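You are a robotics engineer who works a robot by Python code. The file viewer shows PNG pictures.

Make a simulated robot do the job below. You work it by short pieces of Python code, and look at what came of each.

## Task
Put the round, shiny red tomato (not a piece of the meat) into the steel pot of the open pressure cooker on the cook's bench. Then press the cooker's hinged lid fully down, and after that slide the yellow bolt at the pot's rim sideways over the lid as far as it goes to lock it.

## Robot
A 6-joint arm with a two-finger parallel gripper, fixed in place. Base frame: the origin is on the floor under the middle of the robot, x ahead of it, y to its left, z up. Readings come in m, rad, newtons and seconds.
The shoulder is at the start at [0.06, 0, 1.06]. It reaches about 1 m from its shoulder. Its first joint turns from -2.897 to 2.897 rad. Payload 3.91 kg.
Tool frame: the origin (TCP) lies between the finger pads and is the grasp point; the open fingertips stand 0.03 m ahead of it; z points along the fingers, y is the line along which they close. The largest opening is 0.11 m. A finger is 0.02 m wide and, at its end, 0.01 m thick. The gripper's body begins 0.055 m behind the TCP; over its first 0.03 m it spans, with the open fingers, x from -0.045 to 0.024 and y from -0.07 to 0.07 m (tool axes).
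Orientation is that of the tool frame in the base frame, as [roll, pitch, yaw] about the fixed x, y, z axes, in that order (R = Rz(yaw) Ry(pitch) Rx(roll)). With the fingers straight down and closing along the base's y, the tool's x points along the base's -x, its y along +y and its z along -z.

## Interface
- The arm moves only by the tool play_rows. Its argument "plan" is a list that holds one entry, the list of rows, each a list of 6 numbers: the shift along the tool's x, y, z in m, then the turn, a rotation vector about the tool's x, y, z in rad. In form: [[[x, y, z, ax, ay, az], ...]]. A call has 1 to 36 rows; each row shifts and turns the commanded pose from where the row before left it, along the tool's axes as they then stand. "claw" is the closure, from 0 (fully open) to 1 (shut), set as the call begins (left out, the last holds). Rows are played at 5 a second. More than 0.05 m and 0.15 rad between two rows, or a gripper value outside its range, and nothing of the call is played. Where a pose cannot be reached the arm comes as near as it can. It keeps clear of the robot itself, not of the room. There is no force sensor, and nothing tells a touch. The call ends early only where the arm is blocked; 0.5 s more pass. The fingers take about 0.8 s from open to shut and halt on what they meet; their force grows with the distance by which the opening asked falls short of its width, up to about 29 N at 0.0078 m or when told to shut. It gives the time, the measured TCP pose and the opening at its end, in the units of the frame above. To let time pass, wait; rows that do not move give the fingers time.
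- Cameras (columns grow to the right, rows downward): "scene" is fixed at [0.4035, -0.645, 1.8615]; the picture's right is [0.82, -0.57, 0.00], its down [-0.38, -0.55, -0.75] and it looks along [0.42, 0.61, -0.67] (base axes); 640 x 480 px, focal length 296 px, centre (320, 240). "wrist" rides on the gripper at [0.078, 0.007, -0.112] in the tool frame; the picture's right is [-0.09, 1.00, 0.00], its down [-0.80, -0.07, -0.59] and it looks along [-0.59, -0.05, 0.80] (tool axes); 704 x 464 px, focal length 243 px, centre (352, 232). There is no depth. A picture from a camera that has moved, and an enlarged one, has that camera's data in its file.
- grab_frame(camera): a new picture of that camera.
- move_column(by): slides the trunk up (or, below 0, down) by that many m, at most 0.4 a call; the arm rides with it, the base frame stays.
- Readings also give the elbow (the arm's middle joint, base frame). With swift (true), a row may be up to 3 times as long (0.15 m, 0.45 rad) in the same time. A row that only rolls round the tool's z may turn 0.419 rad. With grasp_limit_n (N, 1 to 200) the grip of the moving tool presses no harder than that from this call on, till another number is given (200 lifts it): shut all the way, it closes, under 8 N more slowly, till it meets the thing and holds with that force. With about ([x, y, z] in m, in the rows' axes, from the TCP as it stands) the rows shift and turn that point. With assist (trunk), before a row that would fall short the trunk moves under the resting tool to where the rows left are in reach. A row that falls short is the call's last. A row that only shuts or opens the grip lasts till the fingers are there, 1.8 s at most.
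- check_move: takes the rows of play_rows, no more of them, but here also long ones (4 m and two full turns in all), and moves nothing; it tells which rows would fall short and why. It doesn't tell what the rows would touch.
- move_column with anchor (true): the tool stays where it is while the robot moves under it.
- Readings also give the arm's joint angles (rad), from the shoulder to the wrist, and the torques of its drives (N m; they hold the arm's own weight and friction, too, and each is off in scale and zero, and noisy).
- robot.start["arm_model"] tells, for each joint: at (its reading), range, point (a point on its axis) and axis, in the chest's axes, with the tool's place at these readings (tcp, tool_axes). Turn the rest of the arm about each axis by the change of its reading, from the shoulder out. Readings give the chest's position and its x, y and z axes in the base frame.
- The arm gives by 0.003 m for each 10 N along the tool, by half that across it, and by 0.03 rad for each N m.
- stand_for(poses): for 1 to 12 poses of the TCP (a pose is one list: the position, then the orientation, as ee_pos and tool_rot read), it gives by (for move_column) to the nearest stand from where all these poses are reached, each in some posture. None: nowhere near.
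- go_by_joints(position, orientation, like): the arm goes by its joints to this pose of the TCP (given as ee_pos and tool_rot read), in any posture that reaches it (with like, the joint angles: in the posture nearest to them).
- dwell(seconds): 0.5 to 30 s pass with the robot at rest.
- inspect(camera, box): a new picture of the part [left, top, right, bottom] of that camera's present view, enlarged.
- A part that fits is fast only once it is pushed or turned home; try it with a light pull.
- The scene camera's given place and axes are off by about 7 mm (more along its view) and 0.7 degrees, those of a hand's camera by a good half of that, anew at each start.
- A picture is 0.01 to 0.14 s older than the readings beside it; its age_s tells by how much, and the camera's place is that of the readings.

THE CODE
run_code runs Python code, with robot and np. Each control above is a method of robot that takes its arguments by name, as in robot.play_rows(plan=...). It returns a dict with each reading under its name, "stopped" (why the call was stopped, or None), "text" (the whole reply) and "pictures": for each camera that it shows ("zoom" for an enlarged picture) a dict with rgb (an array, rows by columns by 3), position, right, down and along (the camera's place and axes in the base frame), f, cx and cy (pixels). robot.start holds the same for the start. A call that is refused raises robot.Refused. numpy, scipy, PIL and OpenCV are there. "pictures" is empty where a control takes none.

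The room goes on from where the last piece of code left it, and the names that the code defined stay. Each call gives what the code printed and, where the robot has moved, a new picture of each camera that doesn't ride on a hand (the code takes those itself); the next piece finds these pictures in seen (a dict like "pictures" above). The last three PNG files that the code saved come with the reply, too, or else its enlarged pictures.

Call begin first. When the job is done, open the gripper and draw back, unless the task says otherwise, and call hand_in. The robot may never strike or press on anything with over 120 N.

Request:
begin()

```text
The code runs in /workdir/runs/start0.
t: 0.0
ee_pos: [0.2724, -0.2099, 1.2495]
tool_rot: [3.14, 0.001, 3.141]
finger_gap: 0.11
joint angles: [0.56, -0.049, 0.0, 1.573, 0.0, 1.618, -0.56]
joint torques: [0.1, -5.62, -0.34, -9.59, -1.05, 0.09, -0.04]
elbow: [0.0008, 0.0382, 1.4874]
trunk travel left (down, up): [-0.475, 0.065]
chest position: [0.0, -0.001, 1.06]
chest axes: [[1.0, 0.0, 0.0002], [0.0, 1.0, 0.0003], [-0.0002, -0.0003, 1.0]]
at 0 s; pictures: scene
```

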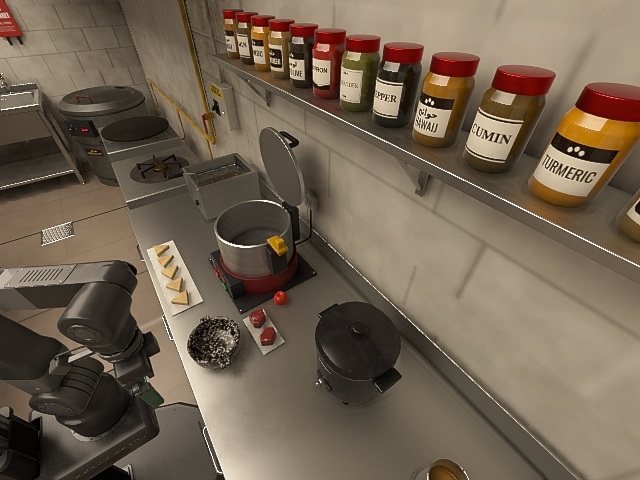

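```python
print(robot.start.keys())
print(robot.start['arm_model'])
print(robot.start['text'])
from PIL import Image
r=robot.inspect(camera='scene', box=[190,110,350,330])
print(r['text'])
Image.fromarray(r['pictures']['zoom']['rgb']).save('z1.png')
print({k:v for k,v in r['pictures']['zoom'].items() if k!='rgb'})
r=robot.grab_frame(camera='wrist')
Image.fromarray(r['pictures']['wrist']['rgb']).save('w1.png')
print({k:v for k,v in r['pictures']['wrist'].items() if k!='rgb'})
print({k:v for k,v in robot.start['pictures']['scene'].items() if k!='rgb'})
```

```text
dict_keys(['stopped', 'text', 't', 'ee_pos', 'tool_rot', 'finger_gap', 'joint angles', 'joint torques', 'elbow', 'trunk travel left (down, up)', 'chest position', 'chest axes', 'pictures', 'arm_model'])
{'at': [0.56077, -0.04852, 0.0, 1.57219, 0.00017, 1.61775, -0.56008], 'range': [[-2.86234, 2.86234], [-1.46608, 2.05949], [0.0, 0.0], [0.03491, 2.6529], [-2.86234, 2.86234], [-2.00713, 2.00713], [-3.00197, 3.00197]], 'point': [[0.0601, 0.0003, -0.1799], [0.0602, 0.0003, 0.0001], [0.0549, 0.0037, 0.129], [0.0003, 0.0381, 0.4272], [0.0997, -0.0243, 0.3827], [0.2721, -0.2095, 0.3942], [0.2722, -0.2095, 0.3242]], 'axis': [[-0.0002, -0.0003, -1.0], [0.5319, 0.8468, -0.0004], [0.0, 0.0, 0.0], [0.5319, 0.8468, -0.0004], [0.8459, -0.5313, 0.0471], [0.5319, 0.8468, -0.0002], [0.0001, -0.0003, -1.0]], 'slides': [False, False, False, False, False, False, False], 'tcp': [0.2722, -0.2096, 0.1892], 'tool_axes': [[-1.0, 0.0008, -0.0001], [0.0008, 1.0, -0.0003], [0.0001, -0.0003, -1.0]]}
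t: 0.0
ee_pos: [0.2724, -0.2099, 1.2495]
tool_rot: [3.14, 0.001, 3.141]
finger_gap: 0.11
joint angles: [0.56, -0.049, 0.0, 1.573, 0.0, 1.618, -0.56]
joint torques: [0.1, -5.62, -0.34, -9.59, -1.05, 0.09, -0.04]
elbow: [0.0008, 0.0382, 1.4874]
trunk travel left (down, up): [-0.475, 0.065]
chest position: [0.0, -0.001, 1.06]
chest axes: [[1.0, 0.0, 0.0002], [0.0, 1.0, 0.0003], [-0.0002, -0.0003, 1.0]]
2.18 times; it has an f, cx and cy of its own
{'position': array([ 0.4035, -0.645 ,  1.8615]), 'right': array([ 0.8223, -0.5691,  0.    ]), 'down': array([-0.3795, -0.5483, -0.7452]), 'along': array([ 0.4241,  0.6128, -0.6668]), 'f': 645.5, 'cx': 429.1, 'cy': 283.6, 'age_s': 0.077}
{'position': array([ 0.1943, -0.2034,  1.3616]), 'right': array([ 8.95e-02,  9.96e-01, -7.00e-04]), 'down': array([ 0.8001, -0.0715,  0.5957]), 'along': array([ 0.5932, -0.0539, -0.8033]), 'f': 242.7, 'cx': 352.0, 'cy': 232.0, 'age_s': 0.05}
{'position': array([ 0.4035, -0.645 ,  1.8615]), 'right': array([ 0.8223, -0.5691,  0.    ]), 'down': array([-0.3795, -0.5483, -0.7452]), 'along': array([ 0.4241,  0.6128, -0.6668]), 'f': 295.9, 'cx': 320.0, 'cy': 240.0, 'age_s': 0.077}
at 0 s; pictures: z1.png, w1.png
```

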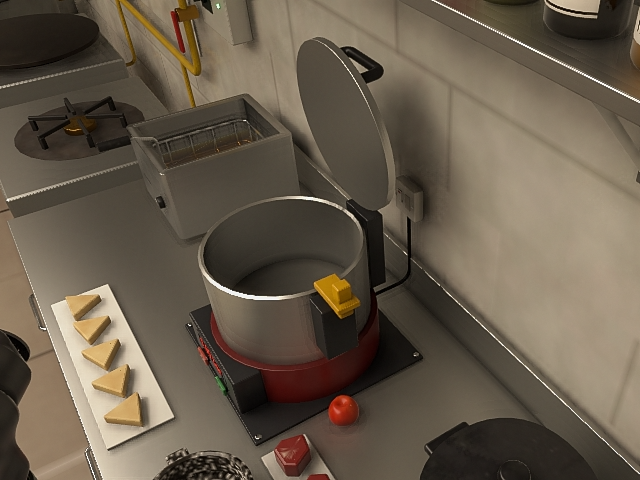

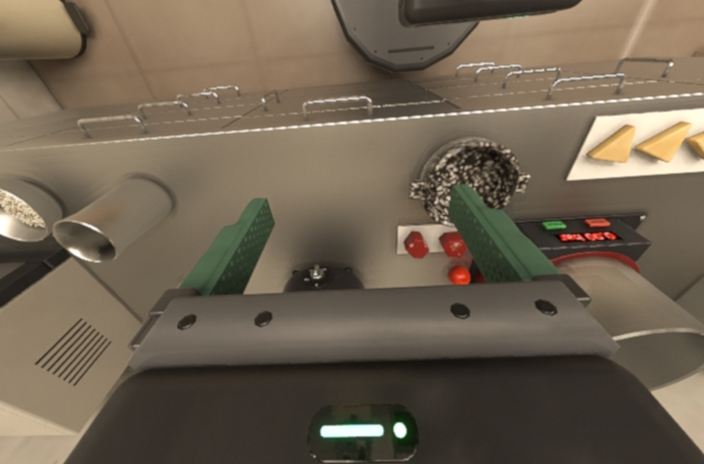

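```python
from scipy.spatial.transform import Rotation as Rot
import cv2
def ray(p,u,v):
    d=np.array(p['along'])+ (u-p['cx'])/p['f']*np.array(p['right'])+(v-p['cy'])/p['f']*np.array(p['down'])
    return np.array(p['position']), d/np.linalg.norm(d)
def tri(*rays):
    A=np.zeros((3,3));b=np.zeros(3)
    for o,d in rays:
        M=np.eye(3)-np.outer(d,d);A+=M;b+=M@o
    x=np.linalg.solve(A,b)
    return x,[round(float(np.linalg.norm(np.cross(x-o,d))),4) for o,d in rays]
def onz(p,u,v,z):
    o,d=ray(p,u,v);return o+d*(z-o[2])/d[2]
def proj(p,X):
    X=np.array(X)-p['position']
    z=X@p['along'];return np.array([p['cx']+p['f']*(X@p['right'])/z,p['cy']+p['f']*(X@p['down'])/z])
def save(p,n): Image.fromarray(p['rgb']).save(n)
def zoom(cam,box,n):
    p=robot.inspect(camera=cam,box=box)['pictures']['zoom'];save(p,n);return p
np.set_printoptions(precision=4,suppress=True)
W0=r['pictures']['wrist'];S0=robot.start['pictures']['scene']
print('tomato',tri(ray(W0,459.5,275),ray(S0,280.5,297.5)))
print('meat1',tri(ray(W0,453,244),ray(S0,258,318)))
print('meat2',tri(ray(W0,416,244),ray(S0,268,336)))
print('plate corner',tri(ray(W0,567,180),ray(S0,202.5,301)))
print('plate corner',tri(ray(W0,596,116),ray(S0,172.5,316)))
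Z1=zoom('scene',[235,205,315,285],'z1.png')
Z2=zoom('scene',[235,115,335,225],'z2.png')
Z3=zoom('scene',[225,270,315,360],'z3.png')
```

```text
tomato (array([0.683 , 0.032 , 0.9201]), [0.0014, 0.0014])
meat1 (array([ 0.5688, -0.0056,  0.9266]), [0.0027, 0.0027])
meat2 (array([ 0.5666, -0.0885,  0.9204]), [0.0023, 0.0023])
plate corner (array([0.4254, 0.1832, 0.93  ]), [0.0032, 0.0032])
plate corner (array([0.3128, 0.1798, 0.9308]), [0.0039, 0.0039])
at 0 s; pictures: z1.png, z2.png, z3.png
```

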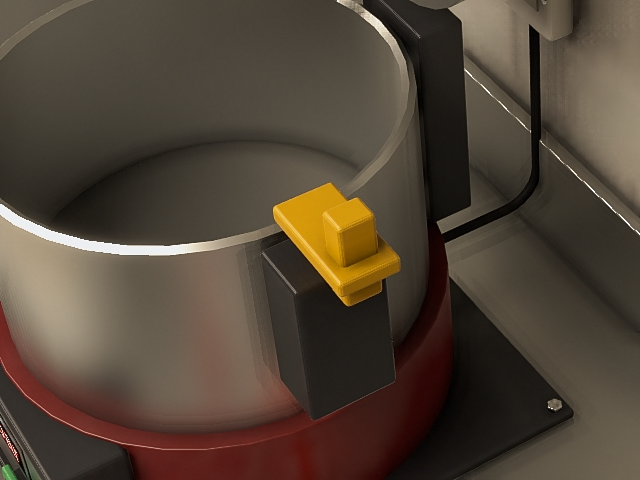

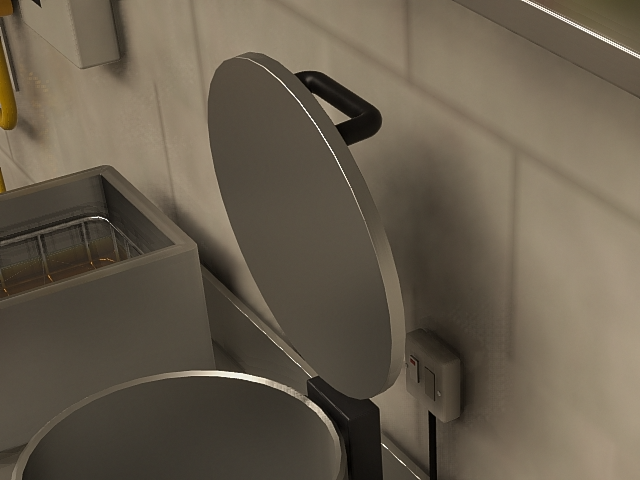

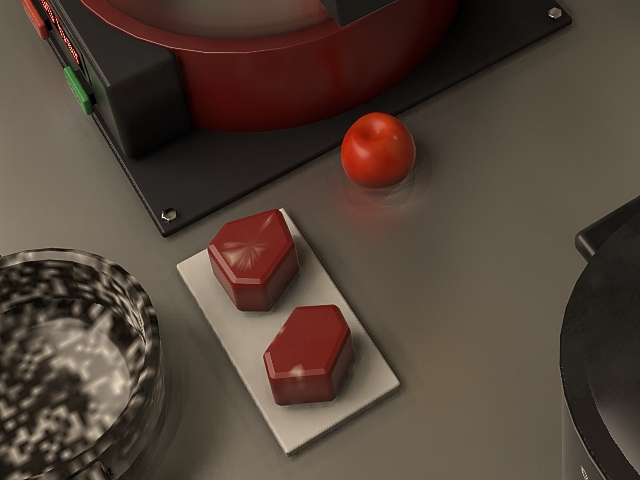

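```python
for n,(u,v) in dict(bs1=(400,335),bs2=(520,460),bs0=(315,247),edge=(170,340),edge2=(215,470),c1=(240.5,313.5),c2=(316.5,274),c3=(209,259)).items():
    print(n,onz(S0,u,v,0.9))
def onx(p,u,v,x):
    o,d=ray(p,u,v);return o+d*(x-o[0])/d[0]
def ony(p,u,v,y):
    o,d=ray(p,u,v);return o+d*(y-o[1])/d[1]
for x in (0.7,0.75,0.8,0.85):
    print(x,onx(S0,211,57,x),onx(S0,640,255,x),onx(S0,400,147,x))
for z in (1.1,1.13,1.16,1.2):
    print(z,[onz(S0,u,v,z) for u,v in [(214.5,226),(291,220),(255,200),(250,247)]], onz(Z1,350,210,z+0.04))
print(tri(ray(W0,566,180),ray(S0,202.5,301)))
```

```text
bs1 [ 0.9602 -0.3448  0.9   ]
bs2 [ 0.953  -0.7864  0.9   ]
bs0 [0.9672 0.2112 0.9   ]
edge [0.2769 0.1044 0.9   ]
edge2 [ 0.278  -0.3452  0.9   ]
c1 [0.5264 0.0655 0.9   ]
c2 [0.8773 0.0662 0.9   ]
c3 [0.5263 0.4193 0.9   ]
0.7 [0.7    0.3227 1.6899] [ 0.7    -0.652   1.7001] [ 0.7    -0.4006  1.694 ]
0.75 [0.75   0.4859 1.661 ] [ 0.75   -0.6532  1.6729] [ 0.75   -0.3593  1.6657]
0.8 [0.8    0.6491 1.6321] [ 0.8    -0.6543  1.6456] [ 0.8    -0.3181  1.6375]
0.85 [0.85   0.8122 1.6031] [ 0.85   -0.6555  1.6184] [ 0.85   -0.2769  1.6092]
1.1 [array([0.583 , 0.3698, 1.1   ]), array([0.8595, 0.2267, 1.1   ]), array([0.8   , 0.4473, 1.1   ]), array([0.6489, 0.1722, 1.1   ])] [0.7421 0.1013 1.14  ]
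1.13 [array([0.5759, 0.3299, 1.13  ]), array([0.8416, 0.1924, 1.13  ]), array([0.7844, 0.4042, 1.13  ]), array([0.6393, 0.14  , 1.13  ])] [0.728  0.0703 1.17  ]
1.16 [array([0.5689, 0.2899, 1.16  ]), array([0.8236, 0.158 , 1.16  ]), array([0.7688, 0.3612, 1.16  ]), array([0.6296, 0.1078, 1.16  ])] [0.7139 0.0393 1.2   ]
1.2 [array([0.5594, 0.2366, 1.2   ]), array([0.7997, 0.1122, 1.2   ]), array([0.748 , 0.3038, 1.2   ]), array([0.6167, 0.0649, 1.2   ])] [ 0.6952 -0.0021  1.24  ]
(array([0.4254, 0.1823, 0.9301]), [0.0025, 0.0025])
at 0 s; pictures: none, as the robot has not moved
```

```python
state={'r':robot.start}
def pose(r=None):
    r=r or state['r']
    return np.array(r['ee_pos']),Rot.from_euler('xyz',r['tool_rot']).as_matrix()
def Rdown(tilt=0,yaw=0,roll=0):
    # tilt: fingers lean toward +x (deg); yaw about base z; roll about tool z
    R0=np.diag([-1.,1,-1])
    return Rot.from_euler('z',yaw,degrees=True).as_matrix()@Rot.from_euler('y',-tilt,degrees=True).as_matrix()@R0@Rot.from_euler('z',roll,degrees=True).as_matrix()
def rows_for(wps,step=0.03,astep=0.1,start=None):
    p,R=start or pose()
    rows=[]
    for (p1,R1) in wps:
        p1=np.array(p1,float)
        if R1 is None:R1=R
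        rv=Rot.from_matrix(R.T@R1).as_rotvec()
        n=max(1,int(np.ceil(max(np.linalg.norm(p1-p)/step,np.linalg.norm(rv)/astep))))
        dp=(p1-p)/n;dR=Rot.from_rotvec(rv/n).as_matrix()
        for i in range(n):
            rows.append([float(x) for x in list(R.T@dp)+list(rv/n)])
            R=R@dR
        p=p1
    return rows
def show(r):
    print('t',r['t'],'pos',np.array(r['ee_pos']),'rot',np.array(r['tool_rot']),'gap',r['finger_gap'],'stopped',r['stopped'])
    print('  q',r['joint angles'],'tau',r['joint torques'],'elbow',r['elbow'],'chest z',r['chest position'][2])
def play(rows,quiet=False,**kw):
    for i in range(0,len(rows),36):
        r=robot.play_rows(plan=[rows[i:i+36]],**kw)
        state['r']=r
        if r['stopped']:
            print(r['text']);break
    if not quiet: show(r)
    return r
def go(wps,step=0.03,astep=0.1,**kw):
    return play(rows_for(wps,step,astep),**kw)
def check(wps,step=0.05,astep=0.15):
    rows=rows_for(wps,1,1.5)
    r=robot.check_move(plan=[rows]);print(r['text'])
def wrist(n):
    p=robot.grab_frame(camera='wrist')['pictures']['wrist'];save(p,n);return p
check([([0.42,0.02,1.33],Rdown(0))])
r=go([([0.42,0.02,1.33],Rdown(0))])
print(r['text'])
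W1=wrist('w1.png')
```

```text
every row is in reach
t 2.6 pos [0.4196 0.0182 1.3282] rot [3.14  0.001 3.141] gap 0.11 stopped None
  q [-0.236, 0.099, 0.0, 1.22, 0.0, 1.822, 0.236] tau [0.65, -9.59, 0.02, -9.45, -0.93, 0.03, -0.13] elbow [0.0533, -0.0016, 1.4962] chest z 1.06
t: 2.6
ee_pos: [0.4196, 0.0182, 1.3282]
tool_rot: [3.14, 0.001, 3.141]
finger_gap: 0.11
joint angles: [-0.236, 0.099, 0.0, 1.22, 0.0, 1.822, 0.236]
joint torques: [0.65, -9.59, 0.02, -9.45, -0.93, 0.03, -0.13]
elbow: [0.0533, -0.0016, 1.4962]
joints allow a turn about the tool's z of: [2.618, -3.142]
trunk travel left (down, up): [-0.475, 0.065]
chest position: [0.0004, -0.0007, 1.06]
chest axes: [[1.0, 0.0, -0.0002], [0.0, 1.0, 0.0], [0.0002, 0.0, 1.0]]
at 3 s; pictures: scene, w1.png
```

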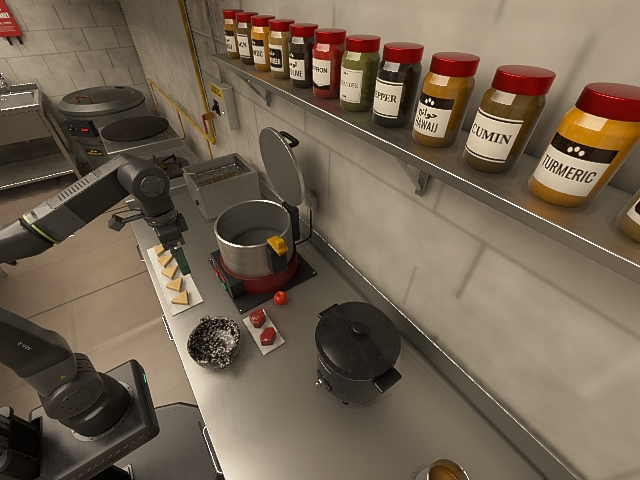

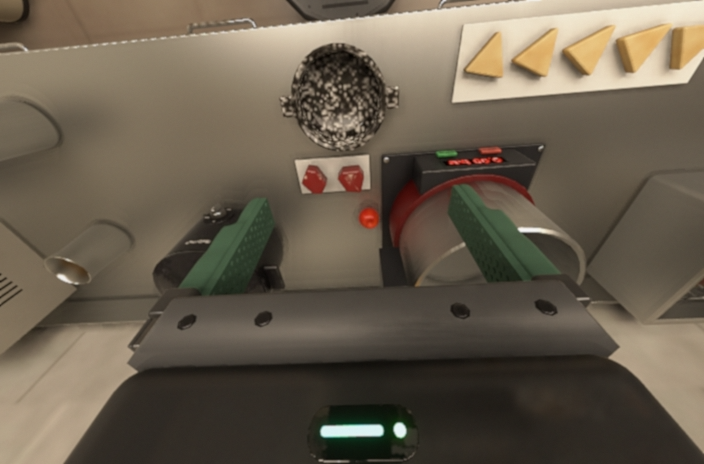

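```python
print('tomato',tri(ray(W0,459.5,275),ray(S0,280.5,297.5),ray(W1,369,217.5)))
r=go([([0.50,0.10,1.38],Rdown(40))])
W2=wrist('w1.png')
Z4=zoom('wrist',[300,90,600,300],'z1.png')
```

```text
tomato (array([0.6862, 0.0366, 0.9147]), [0.0029, 0.0026, 0.0025])
t 4.7 pos [0.5035 0.1013 1.3786] rot [-3.138  0.693 -3.14 ] gap 0.11 stopped None
  q [-0.504, 0.031, 0.0, 1.335, -0.346, 1.169, 0.539] tau [0.8, -8.48, -0.16, -9.97, -1.22, -0.65, -0.13] elbow [0.0251, -0.0203, 1.4909] chest z 1.06
at 5 s; pictures: scene, w1.png, z1.png
```

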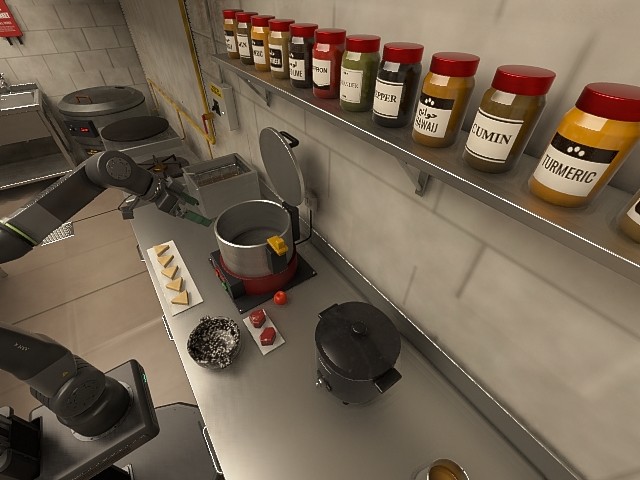

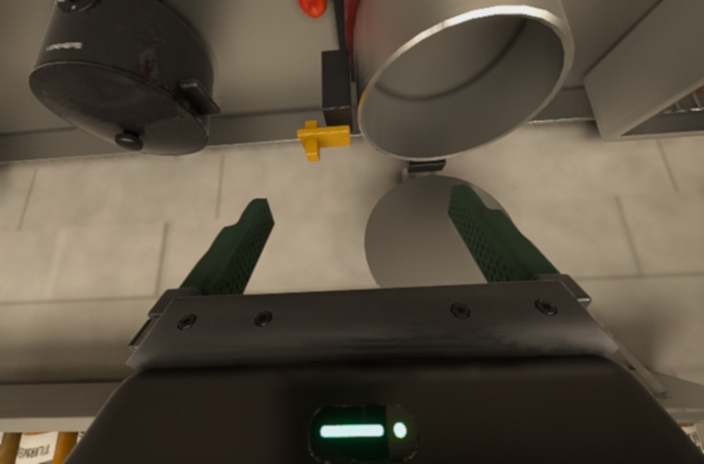

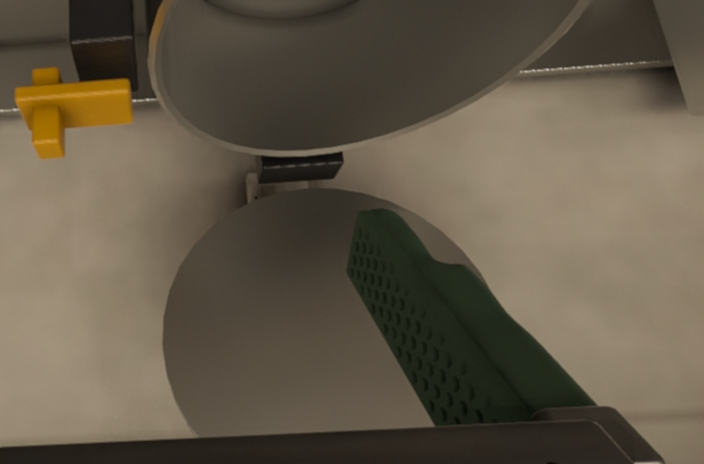

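```python
Z5=zoom('wrist',[270,40,400,180],'z1.png')
r=go([([0.62,-0.10,1.36],Rdown(40,yaw=60))])
W3=wrist('w1.png')
r=go([([0.66,-0.06,1.40],Rdown(62,yaw=70))])
W4=wrist('w2.png')
```

```text
t 7.9 pos [ 0.6184 -0.0999  1.3629] rot [-3.142  0.696 -2.096] gap 0.11 stopped None
  q [0.316, 0.511, 0.0, 0.644, 0.693, 1.759, -1.147] tau [0.09, -19.79, -0.46, -9.72, -0.18, -0.31, -0.06] elbow [0.2175, -0.0546, 1.4588] chest z 1.0597
t 9.5 pos [ 0.6595 -0.0587  1.3967] rot [-3.137  1.084 -1.915] gap 0.11 stopped None
  q [0.354, 0.621, 0.0, 0.508, 1.126, 1.775, -1.182] tau [0.59, -22.71, -0.27, -9.9, 0.61, -0.37, -0.09] elbow [0.2552, -0.0725, 1.441] chest z 1.0597
at 9 s; pictures: scene, z1.png, w1.png, w2.png
```

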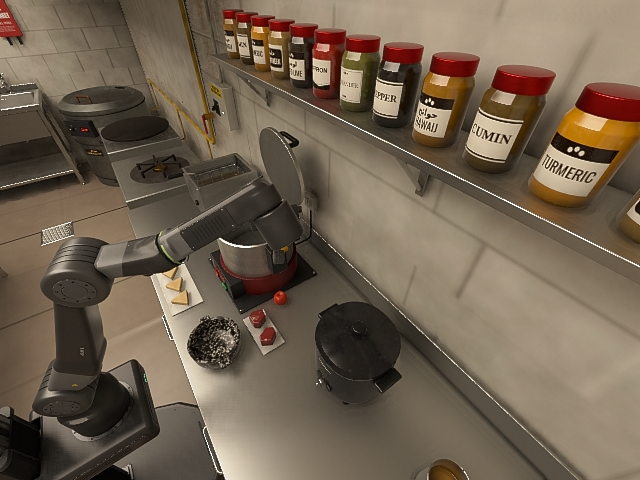

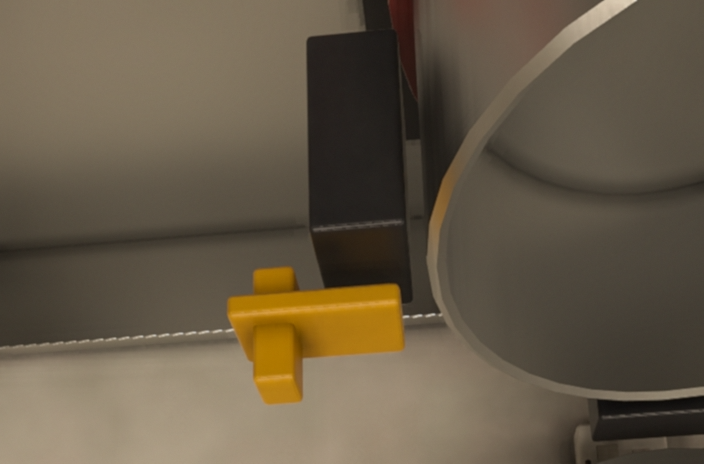

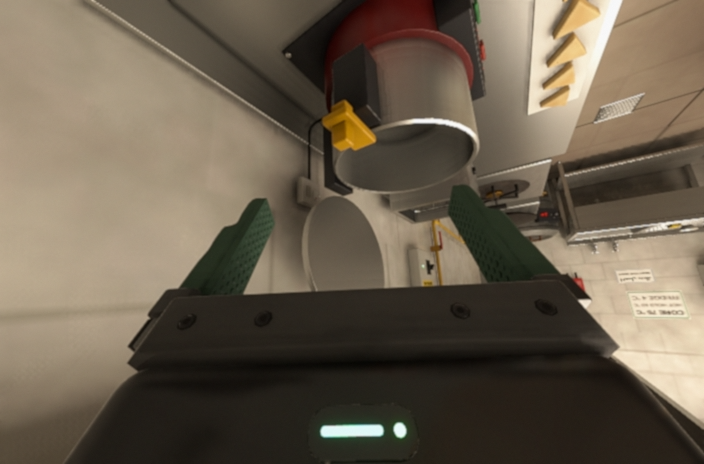

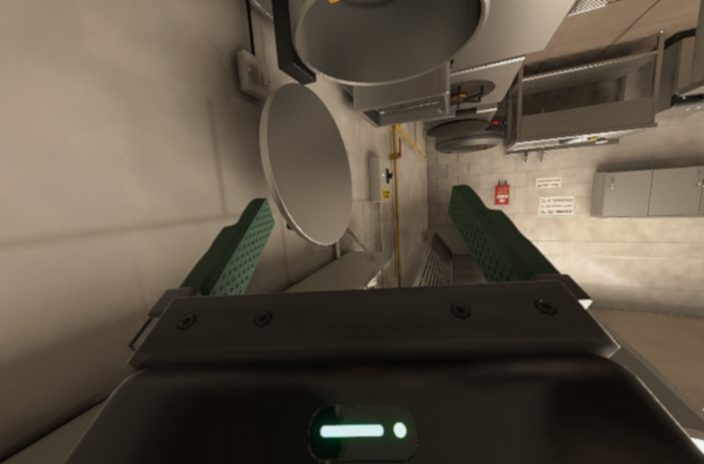

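```python
Z6=zoom('wrist',[200,40,420,260],'z1.png')
def up(p,box,n,s=4):
    im=Image.fromarray(p['rgb']).crop(box);im=im.resize((im.width*s,im.height*s),Image.BICUBIC);im.save(n)
up(W3,(280,20,500,220),'z2.png',4)
print({k:v for k,v in Z6.items() if k!='rgb'})
```

```text
{'position': array([ 0.6061, -0.1847,  1.3804]), 'right': array([-0.9222,  0.3792,  0.0751]), 'down': array([ 0.0121, -0.1661,  0.986 ]), 'along': array([0.3864, 0.9103, 0.1486]), 'f': 511.9, 'cx': 440.6, 'cy': 404.9, 'age_s': 0.047}
at 9 s; pictures: z1.png, z2.png
```

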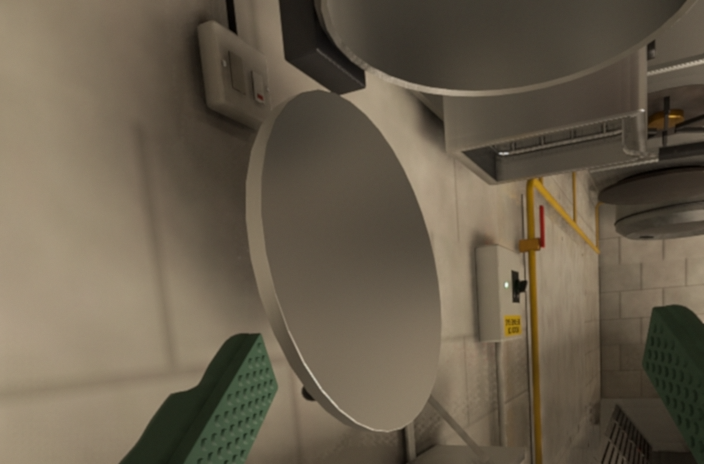

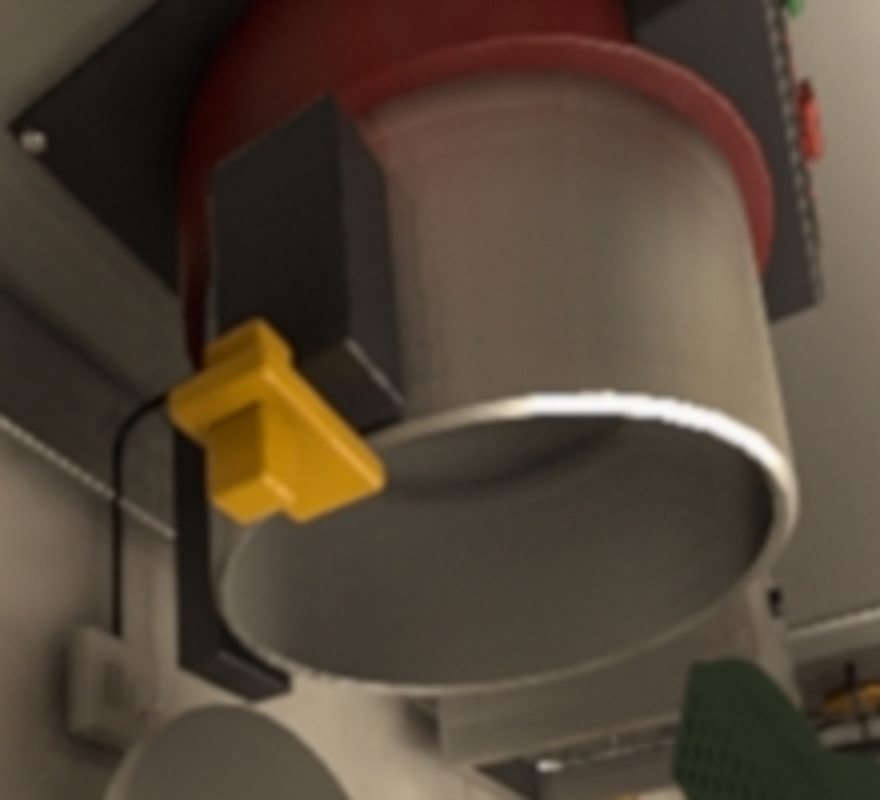

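```python
from scipy.optimize import least_squares
rimobs=[(W2,[(358,115),(415,161),(470,149),(566,75),(575,42),(550,11),(500,5),(450,16),(400,49),(370,82)]),
(Z4,[(149,60),(165,110),(220,143),(300,156),(400,138),(500,88),(590,8)]),
(Z5,[(428,260),(445,180),(500,90),(605,0),(450,330),(540,385),(660,400)]),
(W3,[(280+u/4,20+v/4) for u,v in [(218,590),(440,697),(600,665),(750,580),(799,500),(770,440),(600,392),(450,408)]]),
(Z6,[(315,10),(360,68),(470,97),(580,77),(690,10)]),
(Z1,[(0,222),(150,255),(250,243),(416,100),(385,30)]),
(Z2,[(13,465),(100,388),(200,371),(290,388),(345,450)])]
def circ(c,r,ang,n=720):
    t=np.linspace(0,2*np.pi,n)
    e1=np.array([-np.cos(ang),0,np.sin(ang)]);e2=np.array([0,1,0.])
    return np.array(c)+r*np.outer(np.cos(t),e1)+r*np.outer(np.sin(t),e2)
def projN(p,X):
    X=np.array(X)-p['position'];z=X@p['along']
    return np.stack([p['cx']+p['f']*(X@p['right'])/z,p['cy']+p['f']*(X@p['down'])/z],1)
def cres(C,obs):
    out=[]
    for p,pts in obs:
        uv=projN(p,C)
        for q in pts:
            i=np.argmin(np.linalg.norm(uv[:-1]-q,axis=1));t=uv[i+1]-uv[i];t/=np.linalg.norm(t)
            d=np.array(q)-uv[i]
            out.append((t[0]*d[1]-t[1]*d[0])/p['f']*300)
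    return np.array(out)
s=least_squares(lambda x:cres(circ(x[:3],x[3],0),rimobs),[0.7,0.24,1.16,0.14],diff_step=1e-4)
print('rim',s.x,np.round(s.fun,1))
lidobs=[(Z6,[(261,200),(275,125),(320,91),(375,125),(420,210),(441,310),(432,390),(385,432),(335,405),(290,335),(268,260)]),
(Z2,[(208,110),(215,70),(240,55),(280,80),(330,150),(370,235),(391,340),(385,385),(360,399),(310,370),(260,295),(225,200)]),
(Z4,[(163,340),(180,262),(240,205),(320,188),(400,208),(470,265),(195,430)])]
s=least_squares(lambda x:cres(circ(x[:3],x[3],x[4]),lidobs),[0.86,0.24,1.33,0.14,1.5],diff_step=1e-4)
print('lid',s.x,np.degrees(s.x[4]),np.round(s.fun,1))
def w3(u,v):return ray(W3,280+u/4,20+v/4)
print('bolt top -x +y',tri(ray(Z5,402,298),w3(385,480),ray(Z1,274,207)))
print('bolt top +x +y',tri(ray(Z5,403,350),w3(300,521),ray(Z1,331,183)))
print('bolt top -x -y',tri(ray(Z5,229,312),w3(262,375),ray(Z1,338,288)))
print('knob top -x -y',tri(ray(Z5,255,377),w3(268,478),ray(Z1,339,231)))
print('knob top +x +y',tri(ray(Z5,302,401),w3(243,523),ray(Z1,358,197)))
print('knob top -x +y',tri(ray(Z5,294,375),w3(296,500),ray(Z1,322,211)))
print('block top -x -y',tri(ray(Z5,312,229),w3(350,341),ray(Z1,297,292)))
print('block top -x +y',tri(ray(Z5,404,222),w3(404,408),ray(Z1,263,252)))
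print('block bot -x -y',tri(ray(Z5,308,38),w3(331,95),ray(Z1,313,419)))
print('plate corner',tri(ray(W1,383,155),ray(Z3,164,236)),tri(w3(10,128),ray(Z3,573,24)))
```

```text
rim [0.7118 0.2575 1.1425 0.1484] [-0.  -1.6  1.5  0.8 -0.7  1.6  1.8 -1.1  1.8  1.2  0.1 -0.3  1.4 -1.4
 -3.2 -2.9 -3.2 -0.1  0.5  0.1  1.6 -1.   0.2 -1.7  0.2 -0.8  0.2  0.9
 -1.7 -2.5 -2.5 -3.  -0.4  4.9  3.2  2.3 -0.7 -2.2 -1.1 -1.2  0.4  2.
 -1.1 -0.5  0.6  1.1  0.9]
lid [0.8455 0.2502 1.3256 0.1484 1.4856] 85.11939823098076 [ 0.8  1.1  3.2  2.4  0.6  0.2  0.   0.4  0.6  0.9  0.3  1.4  1.8  1.2
 -0.2 -0.8 -0.6 -1.  -0.9 -0.3  1.2  1.3  0.7 -2.1 -1.3 -1.3 -1.9 -2.2
 -1.9 -1.4]
bolt top -x +y (array([0.6921, 0.095 , 1.1736]), [0.0021, 0.0012, 0.0009])
bolt top +x +y (array([0.7293, 0.0925, 1.1765]), [0.0017, 0.0008, 0.0019])
bolt top -x -y (array([0.6919, 0.0146, 1.1747]), [0.0008, 0.0024, 0.003])
knob top -x -y (array([0.7   , 0.0247, 1.2045]), [0.0006, 0.0011, 0.0017])
knob top +x +y (array([0.7223, 0.0421, 1.205 ]), [0.0012, 0.0009, 0.0015])
knob top -x +y (array([0.7001, 0.0429, 1.2047]), [0.001, 0.0011, 0.0014])
block top -x -y (array([0.6825, 0.0561, 1.1409]), [0.0014, 0.0005, 0.0008])
block top -x +y (array([0.6824, 0.0983, 1.1418]), [0.0017, 0.0003, 0.002])
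block bot -x -y (array([0.6814, 0.0566, 1.0303]), [0.0021, 0.0016, 0.0013])
plate corner (array([0.5329, 0.0786, 0.881 ]), [0.0051, 0.0051]) (array([0.8852, 0.0713, 0.8851]), [0.0012, 0.0012])
at 9 s; pictures: none, as the robot has not moved
```

```python
r=go([([0.60,-0.10,1.30],Rdown(0,yaw=60))])
W5=wrist('w1.png')
Z7=zoom('wrist',[250,120,450,290],'z1.png')
r=go([([0.58,-0.10,1.20],Rdown(10,yaw=10))])
W6=wrist('w2.png')
```

```text
t 12.1 pos [ 0.6001 -0.1008  1.3016] rot [-3.138 -0.001 -2.096] gap 0.11 stopped None
  q [0.065, 0.557, 0.0, 0.721, -0.003, 1.862, -1.112] tau [-0.23, -20.44, -0.07, -9.29, -1.05, -0.03, -0.01] elbow [0.2421, -0.0109, 1.4541] chest z 1.0597
t 15.0 pos [ 0.5804 -0.1001  1.2009] rot [ 3.139  0.172 -2.961] gap 0.11 stopped None
  q [0.084, 0.429, 0.0, 1.187, 0.047, 1.361, -0.271] tau [0.75, -17.72, -0.34, -9.9, -0.94, -0.07, -0.09] elbow [0.1941, -0.0116, 1.4706] chest z 1.0597
at 15 s; pictures: scene, w1.png, z1.png, w2.png
```

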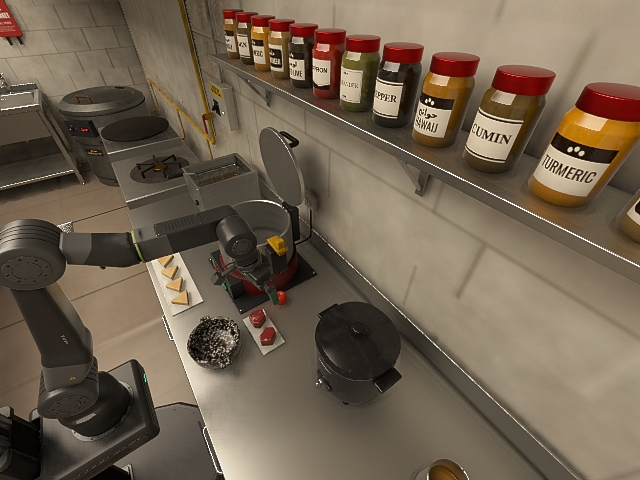

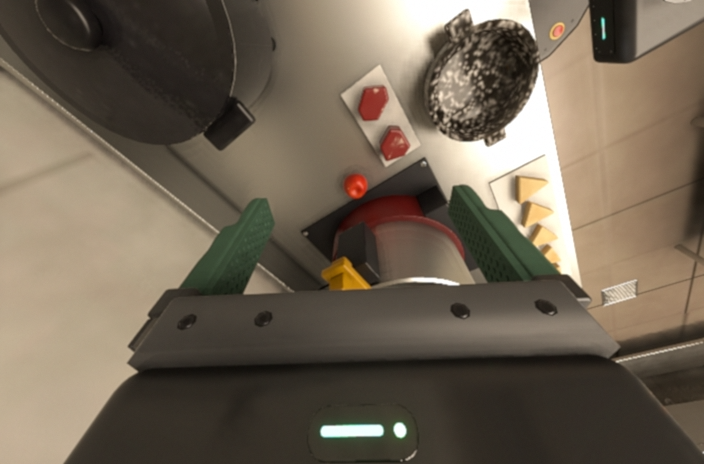

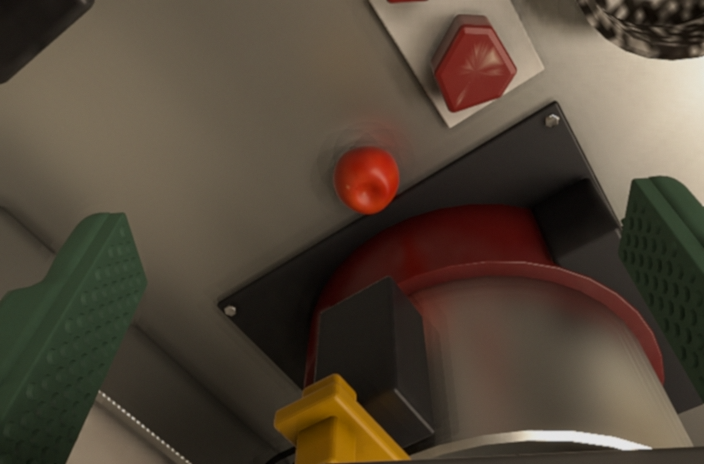

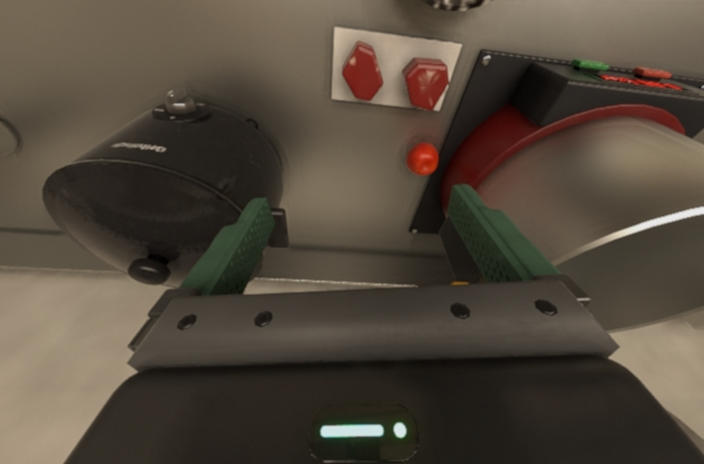

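```python
Z8=zoom('wrist',[320,10,520,250],'z1.png')
def redblob(p,u,v,rad):
    im=p['rgb'].astype(int);m=((im[...,0]>110)&(im[...,0]>2.0*im[...,1])&(im[...,0]>2.5*im[...,2])).astype(np.uint8)
    yy,xx=np.mgrid[:m.shape[0],:m.shape[1]];m[(xx-u)**2+(yy-v)**2>rad**2]=0
    cs,_=cv2.findContours(m,cv2.RETR_EXTERNAL,cv2.CHAIN_APPROX_NONE);c=max(cs,key=len)
    c=cv2.convexHull(c);M=cv2.moments(c)
    return M['m10']/M['m00']+.5,M['m01']/M['m00']+.5,np.sqrt(M['m00']/np.pi)
for p,u,v,rd in [(Z7,366,180,45),(Z3,378,150,48),(W6,423,159,19),(W1,369,217,14),(W0,459,275,13)]:
    print(redblob(p,u,v,rd))
up(W1,(280,130,560,290),'z2.png',4)
```

```text
(371.71933246640657, 181.11706607220262, np.float64(29.269968545655676))
(371.11900971182934, 146.823727644218, np.float64(31.617276884010657))
(424.0858297669995, 159.24179743223965, np.float64(14.93771167933152))
(369.18314113124654, 217.97062053816583, np.float64(9.828888566708876))
(460.28100113765635, 276.22354948805463, np.float64(9.657370069115643))
at 15 s; pictures: z1.png, z2.png
```

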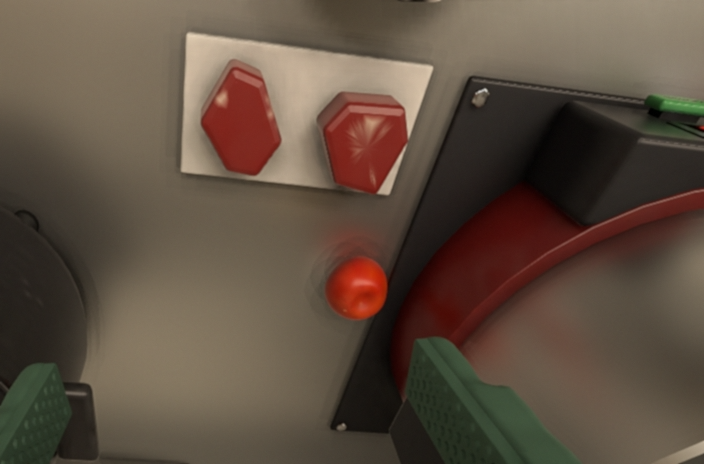

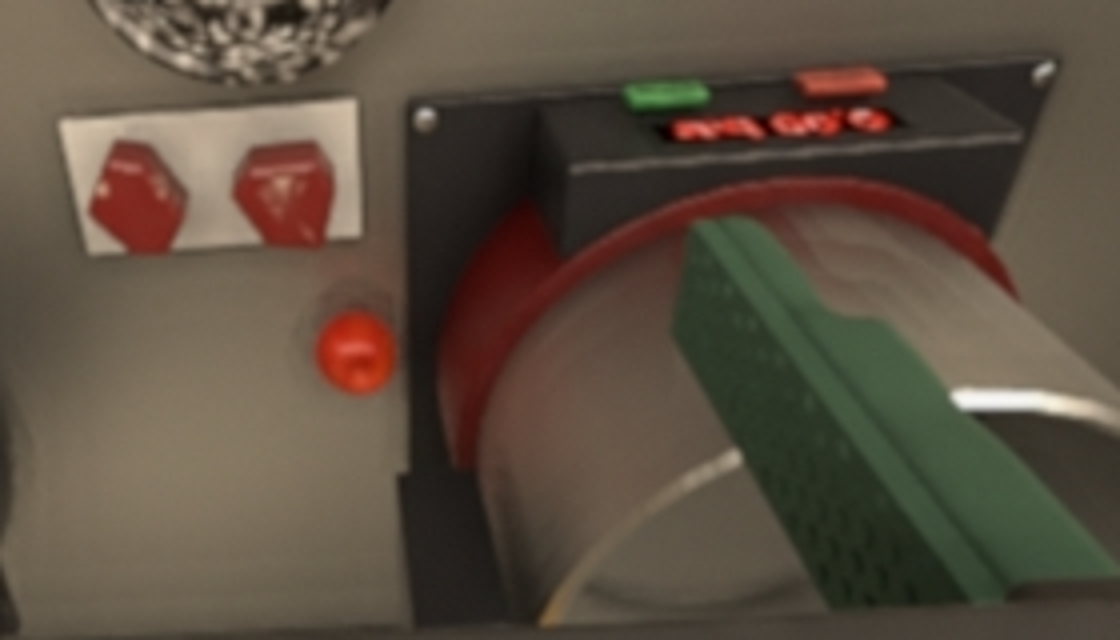

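```python
def w1(u,v):return (W1,280+u/4,130+v/4)
def w3_(u,v):return (W3,280+u/4,20+v/4)
obs={
'tomato':[(Z7,366.5,180),(Z3,378,150),(Z8,357,288),w1(356,352),(W0,459.5,275.5)],
'screw1':[(Z7,552,120),(Z3,169,214),(Z8,481,97),w1(424,119)],
'screw2':[(Z7,230,311),(Z3,555,13),(Z8,341,427),w3_(33,141),(Z1,554,404)],
'pl_a':[(Z7,543,68),(Z3,177,266),(Z8,433,66),w1(357,99)],
'pl_b':[(Z7,449,127),(Z3,284,209),(Z8,389,194),w1(361,237)],
'pl_c':[(W5,341,95),(Z3,399,383),(Z8,181,171),w1(88,255),(W0,397.5,253)],
'pl_d':[(W5,381,65.5),(Z3,288,452),(Z8,187,33),w1(60,121),(W0,397.5,226)],
'bolt-x+y':[(Z5,402,298),w3_(385,480),(Z1,274,207)],
'bolt+x+y':[(Z5,403,350),w3_(300,521),(Z1,331,183)],
'bolt-x-y':[(Z5,229,312),w3_(262,375),(Z1,338,288)],
'knob-x-y':[(Z5,255,377),w3_(268,478),(Z1,339,231)],
'knob+x+y':[(Z5,302,401),w3_(243,523),(Z1,358,197)],
'knob-x+y':[(Z5,294,375),w3_(296,500),(Z1,322,211)],
'blk-x-y':[(Z5,312,229),w3_(350,341),(Z1,297,292),(Z7,395,388)],
'blk-x+y':[(Z5,404,222),w3_(404,408),(Z1,263,252),(Z7,434,432)],
'blkbot':[(Z5,308,38),w3_(331,95),(Z1,313,419),(Z7,390,277)],
}
def isscene(p): return np.allclose(p['position'],S0['position'])
cal={'x':np.zeros(12)}
def corr(p,x=None):
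    x=cal['x'] if x is None else x
    c=x[6:12] if isscene(p) else x[:6]
    M=np.stack([p['right'],p['down'],p['along']],1)
    M2=M@Rot.from_rotvec(c[3:]).as_matrix()
    q=dict(p);q['position']=p['position']+M@c[:3];q['right'],q['down'],q['along']=M2.T
    return q
def ba():
    names=list(obs)
    X0=np.concatenate([tri(*[ray(*o) for o in obs[n]])[0] for n in names])
    def f(x):
        out=[x[:3]/0.003,x[3:6]/0.005,x[6:9]/0.007,x[9:12]/0.01]
        for i,n in enumerate(names):
            for p,u,v in obs[n]:
                out.append((proj(corr(p,x),x[12+3*i:15+3*i])-[u,v])/p['f']/0.003)
        return np.concatenate(out)
    s=least_squares(f,np.r_[np.zeros(12),X0])
    cal['x']=s.x[:12];print(s.x[:12],np.sqrt(np.mean(s.fun**2)))
    P={n:s.x[12+3*i:15+3*i] for i,n in enumerate(names)}
    for n in names: print(n,P[n],tri(*[ray(corr(p),u,v) for p,u,v in obs[n]])[1])
    return P
P=ba()
def T(*o): return tri(*[ray(corr(p),u,v) for p,u,v in o])
s=least_squares(lambda x:cres(circ(x[:3],x[3],0),[(corr(p),q) for p,q in rimobs]),[0.7,0.24,1.16,0.14],diff_step=1e-4)
print('rim',s.x,np.round(s.fun,1))
s=least_squares(lambda x:cres(circ(x[:3],x[3],x[4]),[(corr(p),q) for p,q in lidobs]),[0.86,0.24,1.33,0.14,1.5],diff_step=1e-4)
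print('lid',s.x,np.degrees(s.x[4]),np.round(s.fun,1))
print('tomato dia',[2*rr/p['f']*((P['tomato']-p['position'])@p['along']) for p,rr in [(Z7,33),(Z8,30.5),(Z3,37)]])
print('rice handle',T((W5,255,120),(W6,286,210),(S0,318,315)),T((W5,221,150),(W6,288,247),(S0,336,304)))
print('rice knob',T((W5,66,20),(W6,149,270),(S0,359,329)))
```

```text
[-0.0013 -0.0028  0.0064 -0.0005  0.0007 -0.0105 -0.0019 -0.0018  0.0036
 -0.0009  0.0057  0.003 ] 0.511072522001466
tomato [0.6914 0.0373 0.9047] [0.0009, 0.0002, 0.0008, 0.001, 0.0012]
screw1 [0.5439 0.0824 0.8929] [0.0009, 0.0009, 0.0006, 0.0001]
screw2 [0.8814 0.0805 0.8926] [0.001, 0.0012, 0.0015, 0.0022, 0.0017]
pl_a [0.5318 0.0447 0.8839] [0.0012, 0.001, 0.0001, 0.0009]
pl_b [0.6155 0.0434 0.8874] [0.001, 0.0011, 0.0003, 0.002]
pl_c [ 0.6142 -0.1259  0.8902] [0.0002, 0.001, 0.0005, 0.0011, 0.0005]
pl_d [ 0.5306 -0.1251  0.8889] [0.0029, 0.0011, 0.0003, 0.0003, 0.0023]
bolt-x+y [0.6948 0.0928 1.1729] [0.0006, 0.0016, 0.0011]
bolt+x+y [0.7321 0.0908 1.1759] [0.0001, 0.0003, 0.0002]
bolt-x-y [0.6956 0.0138 1.1752] [0.0006, 0.0021, 0.0016]
knob-x-y [0.7024 0.0239 1.2045] [0.0006, 0.001, 0.0007]
knob+x+y [0.725  0.041  1.2042] [0.0001, 0.0002, 0.0002]
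knob-x+y [0.7032 0.0416 1.2037] [0.0003, 0.0004, 0.0006]
blk-x-y [0.6854 0.0541 1.1412] [0.0002, 0.0007, 0.0007, 0.0001]
blk-x+y [0.6855 0.0961 1.1417] [0.0, 0.0005, 0.0004, 0.0001]
blkbot [0.6851 0.0538 1.0317] [0.0, 0.001, 0.0007, 0.0005]
rim [0.7138 0.2531 1.1404 0.147 ] [-0.  -1.1  2.6  2.3 -0.3  0.4  0.7 -1.8  1.6  1.2  0.1 -0.4  1.5 -0.8
 -2.1 -1.4 -1.6 -0.1  0.5  0.1  1.3 -1.   0.3 -1.   0.9 -1.2  0.3  1.5
 -0.8 -1.6 -1.3 -1.5 -0.5  1.4  0.4  0.6 -0.4 -1.   0.1 -0.2 -0.1  0.7
 -1.1 -1.4 -0.5 -0.1  0.1]
lid [0.8474 0.2502 1.324  0.1475 1.4876] 85.23538143870604 [ 0.2  0.2  1.2  0.9 -0.1  0.3  0.7  0.5 -0.2  0.1 -0.4  0.3  1.1  1.7
  0.8  0.2  0.4 -0.   0.  -0.6  0.2  0.2 -0.5 -0.9  0.6  0.8 -0.2 -1.2
 -1.8 -1.7]
tomato dia [np.float64(0.055232055728623615), np.float64(0.0560704952426077), np.float64(0.055254744618202296)]
rice handle (array([ 0.7211, -0.18  ,  1.0283]), [0.0013, 0.0011, 0.0003]) (array([ 0.7938, -0.1816,  1.0347]), [0.0004, 0.0008, 0.0011])
rice knob (array([ 0.7582, -0.3325,  1.1158]), [0.0029, 0.0013, 0.0018])
at 15 s; pictures: none, as the robot has not moved
```

```python
Rg=Rdown(35,yaw=84)
G=P['tomato']-0.016*Rg[:,2];print(G)
wps=[([0.61,-0.06,1.16],Rg),([0.683,-0.012,1.02],Rg)]
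check(wps+[(G,Rg)])
r=go(wps,step=0.025,claw=0.18)
W7=wrist('w1.png')
Z9=zoom('scene',[220,200,400,380],'z1.png')
```

```text
[0.6905 0.0281 0.9178]
every row is in reach
t 19.7 pos [ 0.6824 -0.0126  1.0192] rot [ 3.14   0.611 -1.677] gap 0.0901 stopped None
  q [0.126, 0.874, 0.0, 0.979, 0.628, 1.349, -1.752] tau [0.35, -26.13, -0.4, -8.23, -0.12, 0.05, -0.11] elbow [0.3548, -0.0383, 1.3738] chest z 1.0592
at 20 s; pictures: scene, w1.png, z1.png
```

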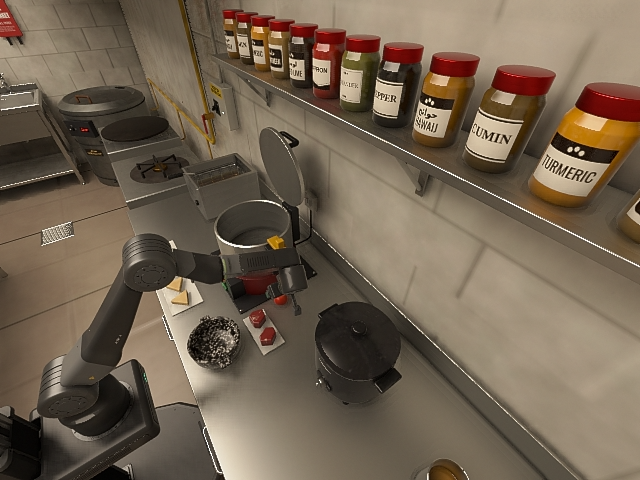

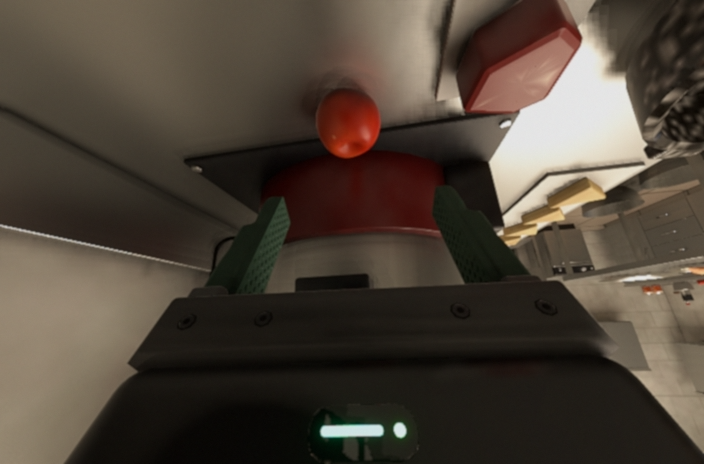

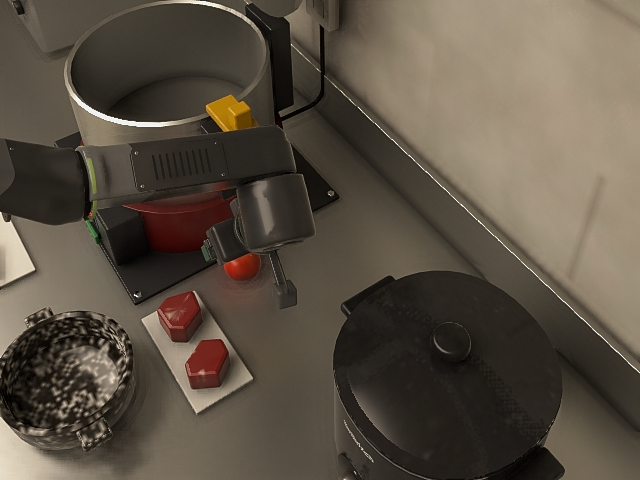

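```python
print(proj(corr(W7),P['tomato']),proj(corr(W7),P['screw1']),proj(corr(W7),P['screw2']))
obs['tomato'].append((W7,348.5,123));obs['screw1'].append((W7,506,124));obs['screw2'].append((W7,197,169))
P=ba()
G=P['tomato']-0.016*Rg[:,2];print(G)
r=go([(G-0.035*Rg[:,2],Rg)],step=0.015)
W8=wrist('w1.png')
Z9=zoom('scene',[235,240,335,340],'z1.png')
print(proj(corr(W8),P['tomato']))
```

```text
[348.7605 127.5409] [503.7617 126.6689] [198.515  170.2741]
[-0.0019 -0.0026  0.0079  0.0023  0.0008 -0.0116 -0.0014 -0.0026  0.0016
 -0.0023  0.0061  0.0019] 0.5448967035215608
tomato [0.6924 0.0372 0.9   ] [0.0009, 0.0008, 0.0004, 0.0011, 0.0014, 0.0009]
screw1 [0.5436 0.0812 0.891 ] [0.001, 0.0007, 0.0009, 0.0003, 0.0006]
screw2 [0.8826 0.0799 0.8908] [0.0004, 0.0015, 0.0017, 0.0016, 0.002, 0.0011]
pl_a [0.5319 0.0444 0.8811] [0.0013, 0.001, 0.0003, 0.0006]
pl_b [0.6158 0.0431 0.8845] [0.001, 0.0009, 0.0003, 0.0015]
pl_c [ 0.6148 -0.1266  0.887 ] [0.0003, 0.0008, 0.0003, 0.0008, 0.0008]
pl_d [ 0.5309 -0.1259  0.8859] [0.0028, 0.0011, 0.0002, 0.0003, 0.0019]
bolt-x+y [0.6952 0.0921 1.1722] [0.0004, 0.0013, 0.001]
bolt+x+y [0.7325 0.0902 1.1752] [0.0001, 0.0002, 0.0002]
bolt-x-y [0.6961 0.0133 1.1748] [0.0007, 0.0025, 0.0018]
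knob-x-y [0.7028 0.0234 1.204 ] [0.0007, 0.0013, 0.0008]
knob+x+y [0.7254 0.0405 1.2037] [0.0003, 0.0002, 0.0002]
knob-x+y [0.7036 0.0411 1.2032] [0.0004, 0.0003, 0.0005]
blk-x-y [0.6858 0.0534 1.1406] [0.0002, 0.0005, 0.0006, 0.0003]
blk-x+y [0.6859 0.0953 1.1409] [0.0001, 0.0008, 0.0004, 0.0005]
blkbot [0.6855 0.0531 1.0311] [0.0001, 0.0007, 0.0007, 0.0003]
[0.6914 0.0281 0.9131]
t 21.3 pos [0.6887 0.0093 0.9427] rot [-3.142  0.611 -1.677] gap 0.0901 stopped None
  q [0.091, 0.979, 0.0, 1.011, 0.656, 1.22, -1.81] tau [0.91, -27.32, -0.21, -7.54, -0.18, 0.13, -0.14] elbow [0.3898, -0.032, 1.3407] chest z 1.0592
[354.7831 185.9217]
at 21 s; pictures: scene, w1.png, z1.png
```

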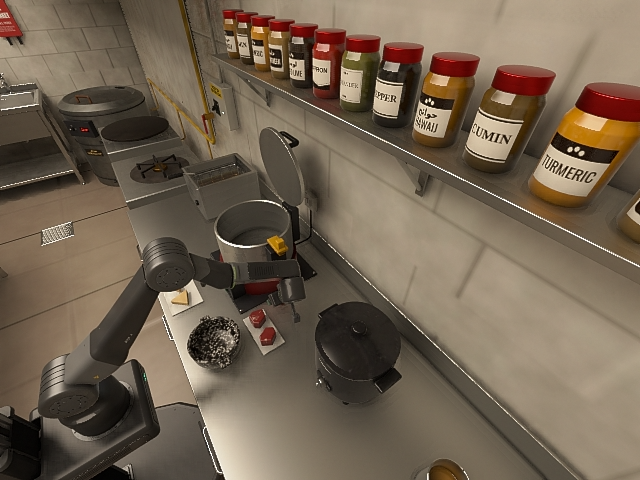

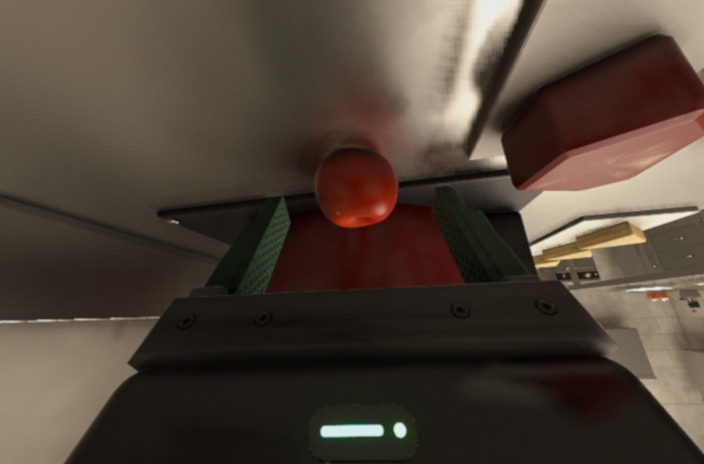

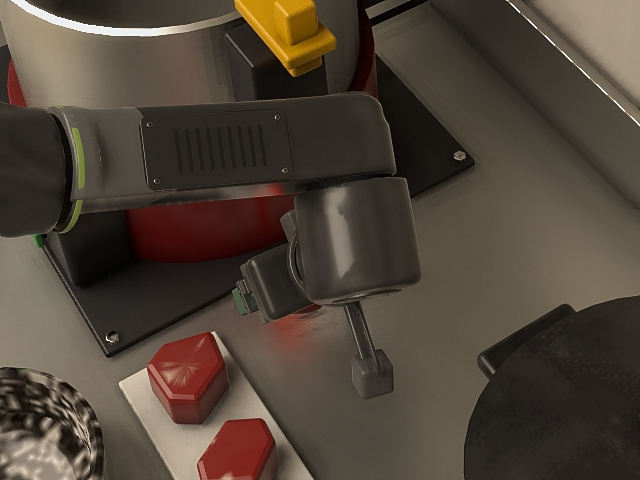

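```python
for z in (1.12,1.15,1.18): print(onz(corr(Z9),375,95,z))
G=np.array([0.6920,0.0290,0.9145])
r=go([(G,Rg)],step=0.008)
W9=wrist('w1.png')
Z9=zoom('scene',[235,240,335,340],'z1.png')
```

```text
[ 0.7528 -0.0042  1.12  ]
[ 0.7388 -0.0299  1.15  ]
[ 0.7247 -0.0557  1.18  ]
t 22.8 pos [0.6913 0.0287 0.9153] rot [ 3.14   0.611 -1.677] gap 0.0901 stopped None
  q [0.059, 1.023, 0.0, 1.016, 0.674, 1.166, -1.819] tau [0.32, -28.2, -0.18, -7.47, -0.05, 0.14, -0.07] elbow [0.4037, -0.0216, 1.3276] chest z 1.0592
at 23 s; pictures: scene, w1.png, z1.png
```

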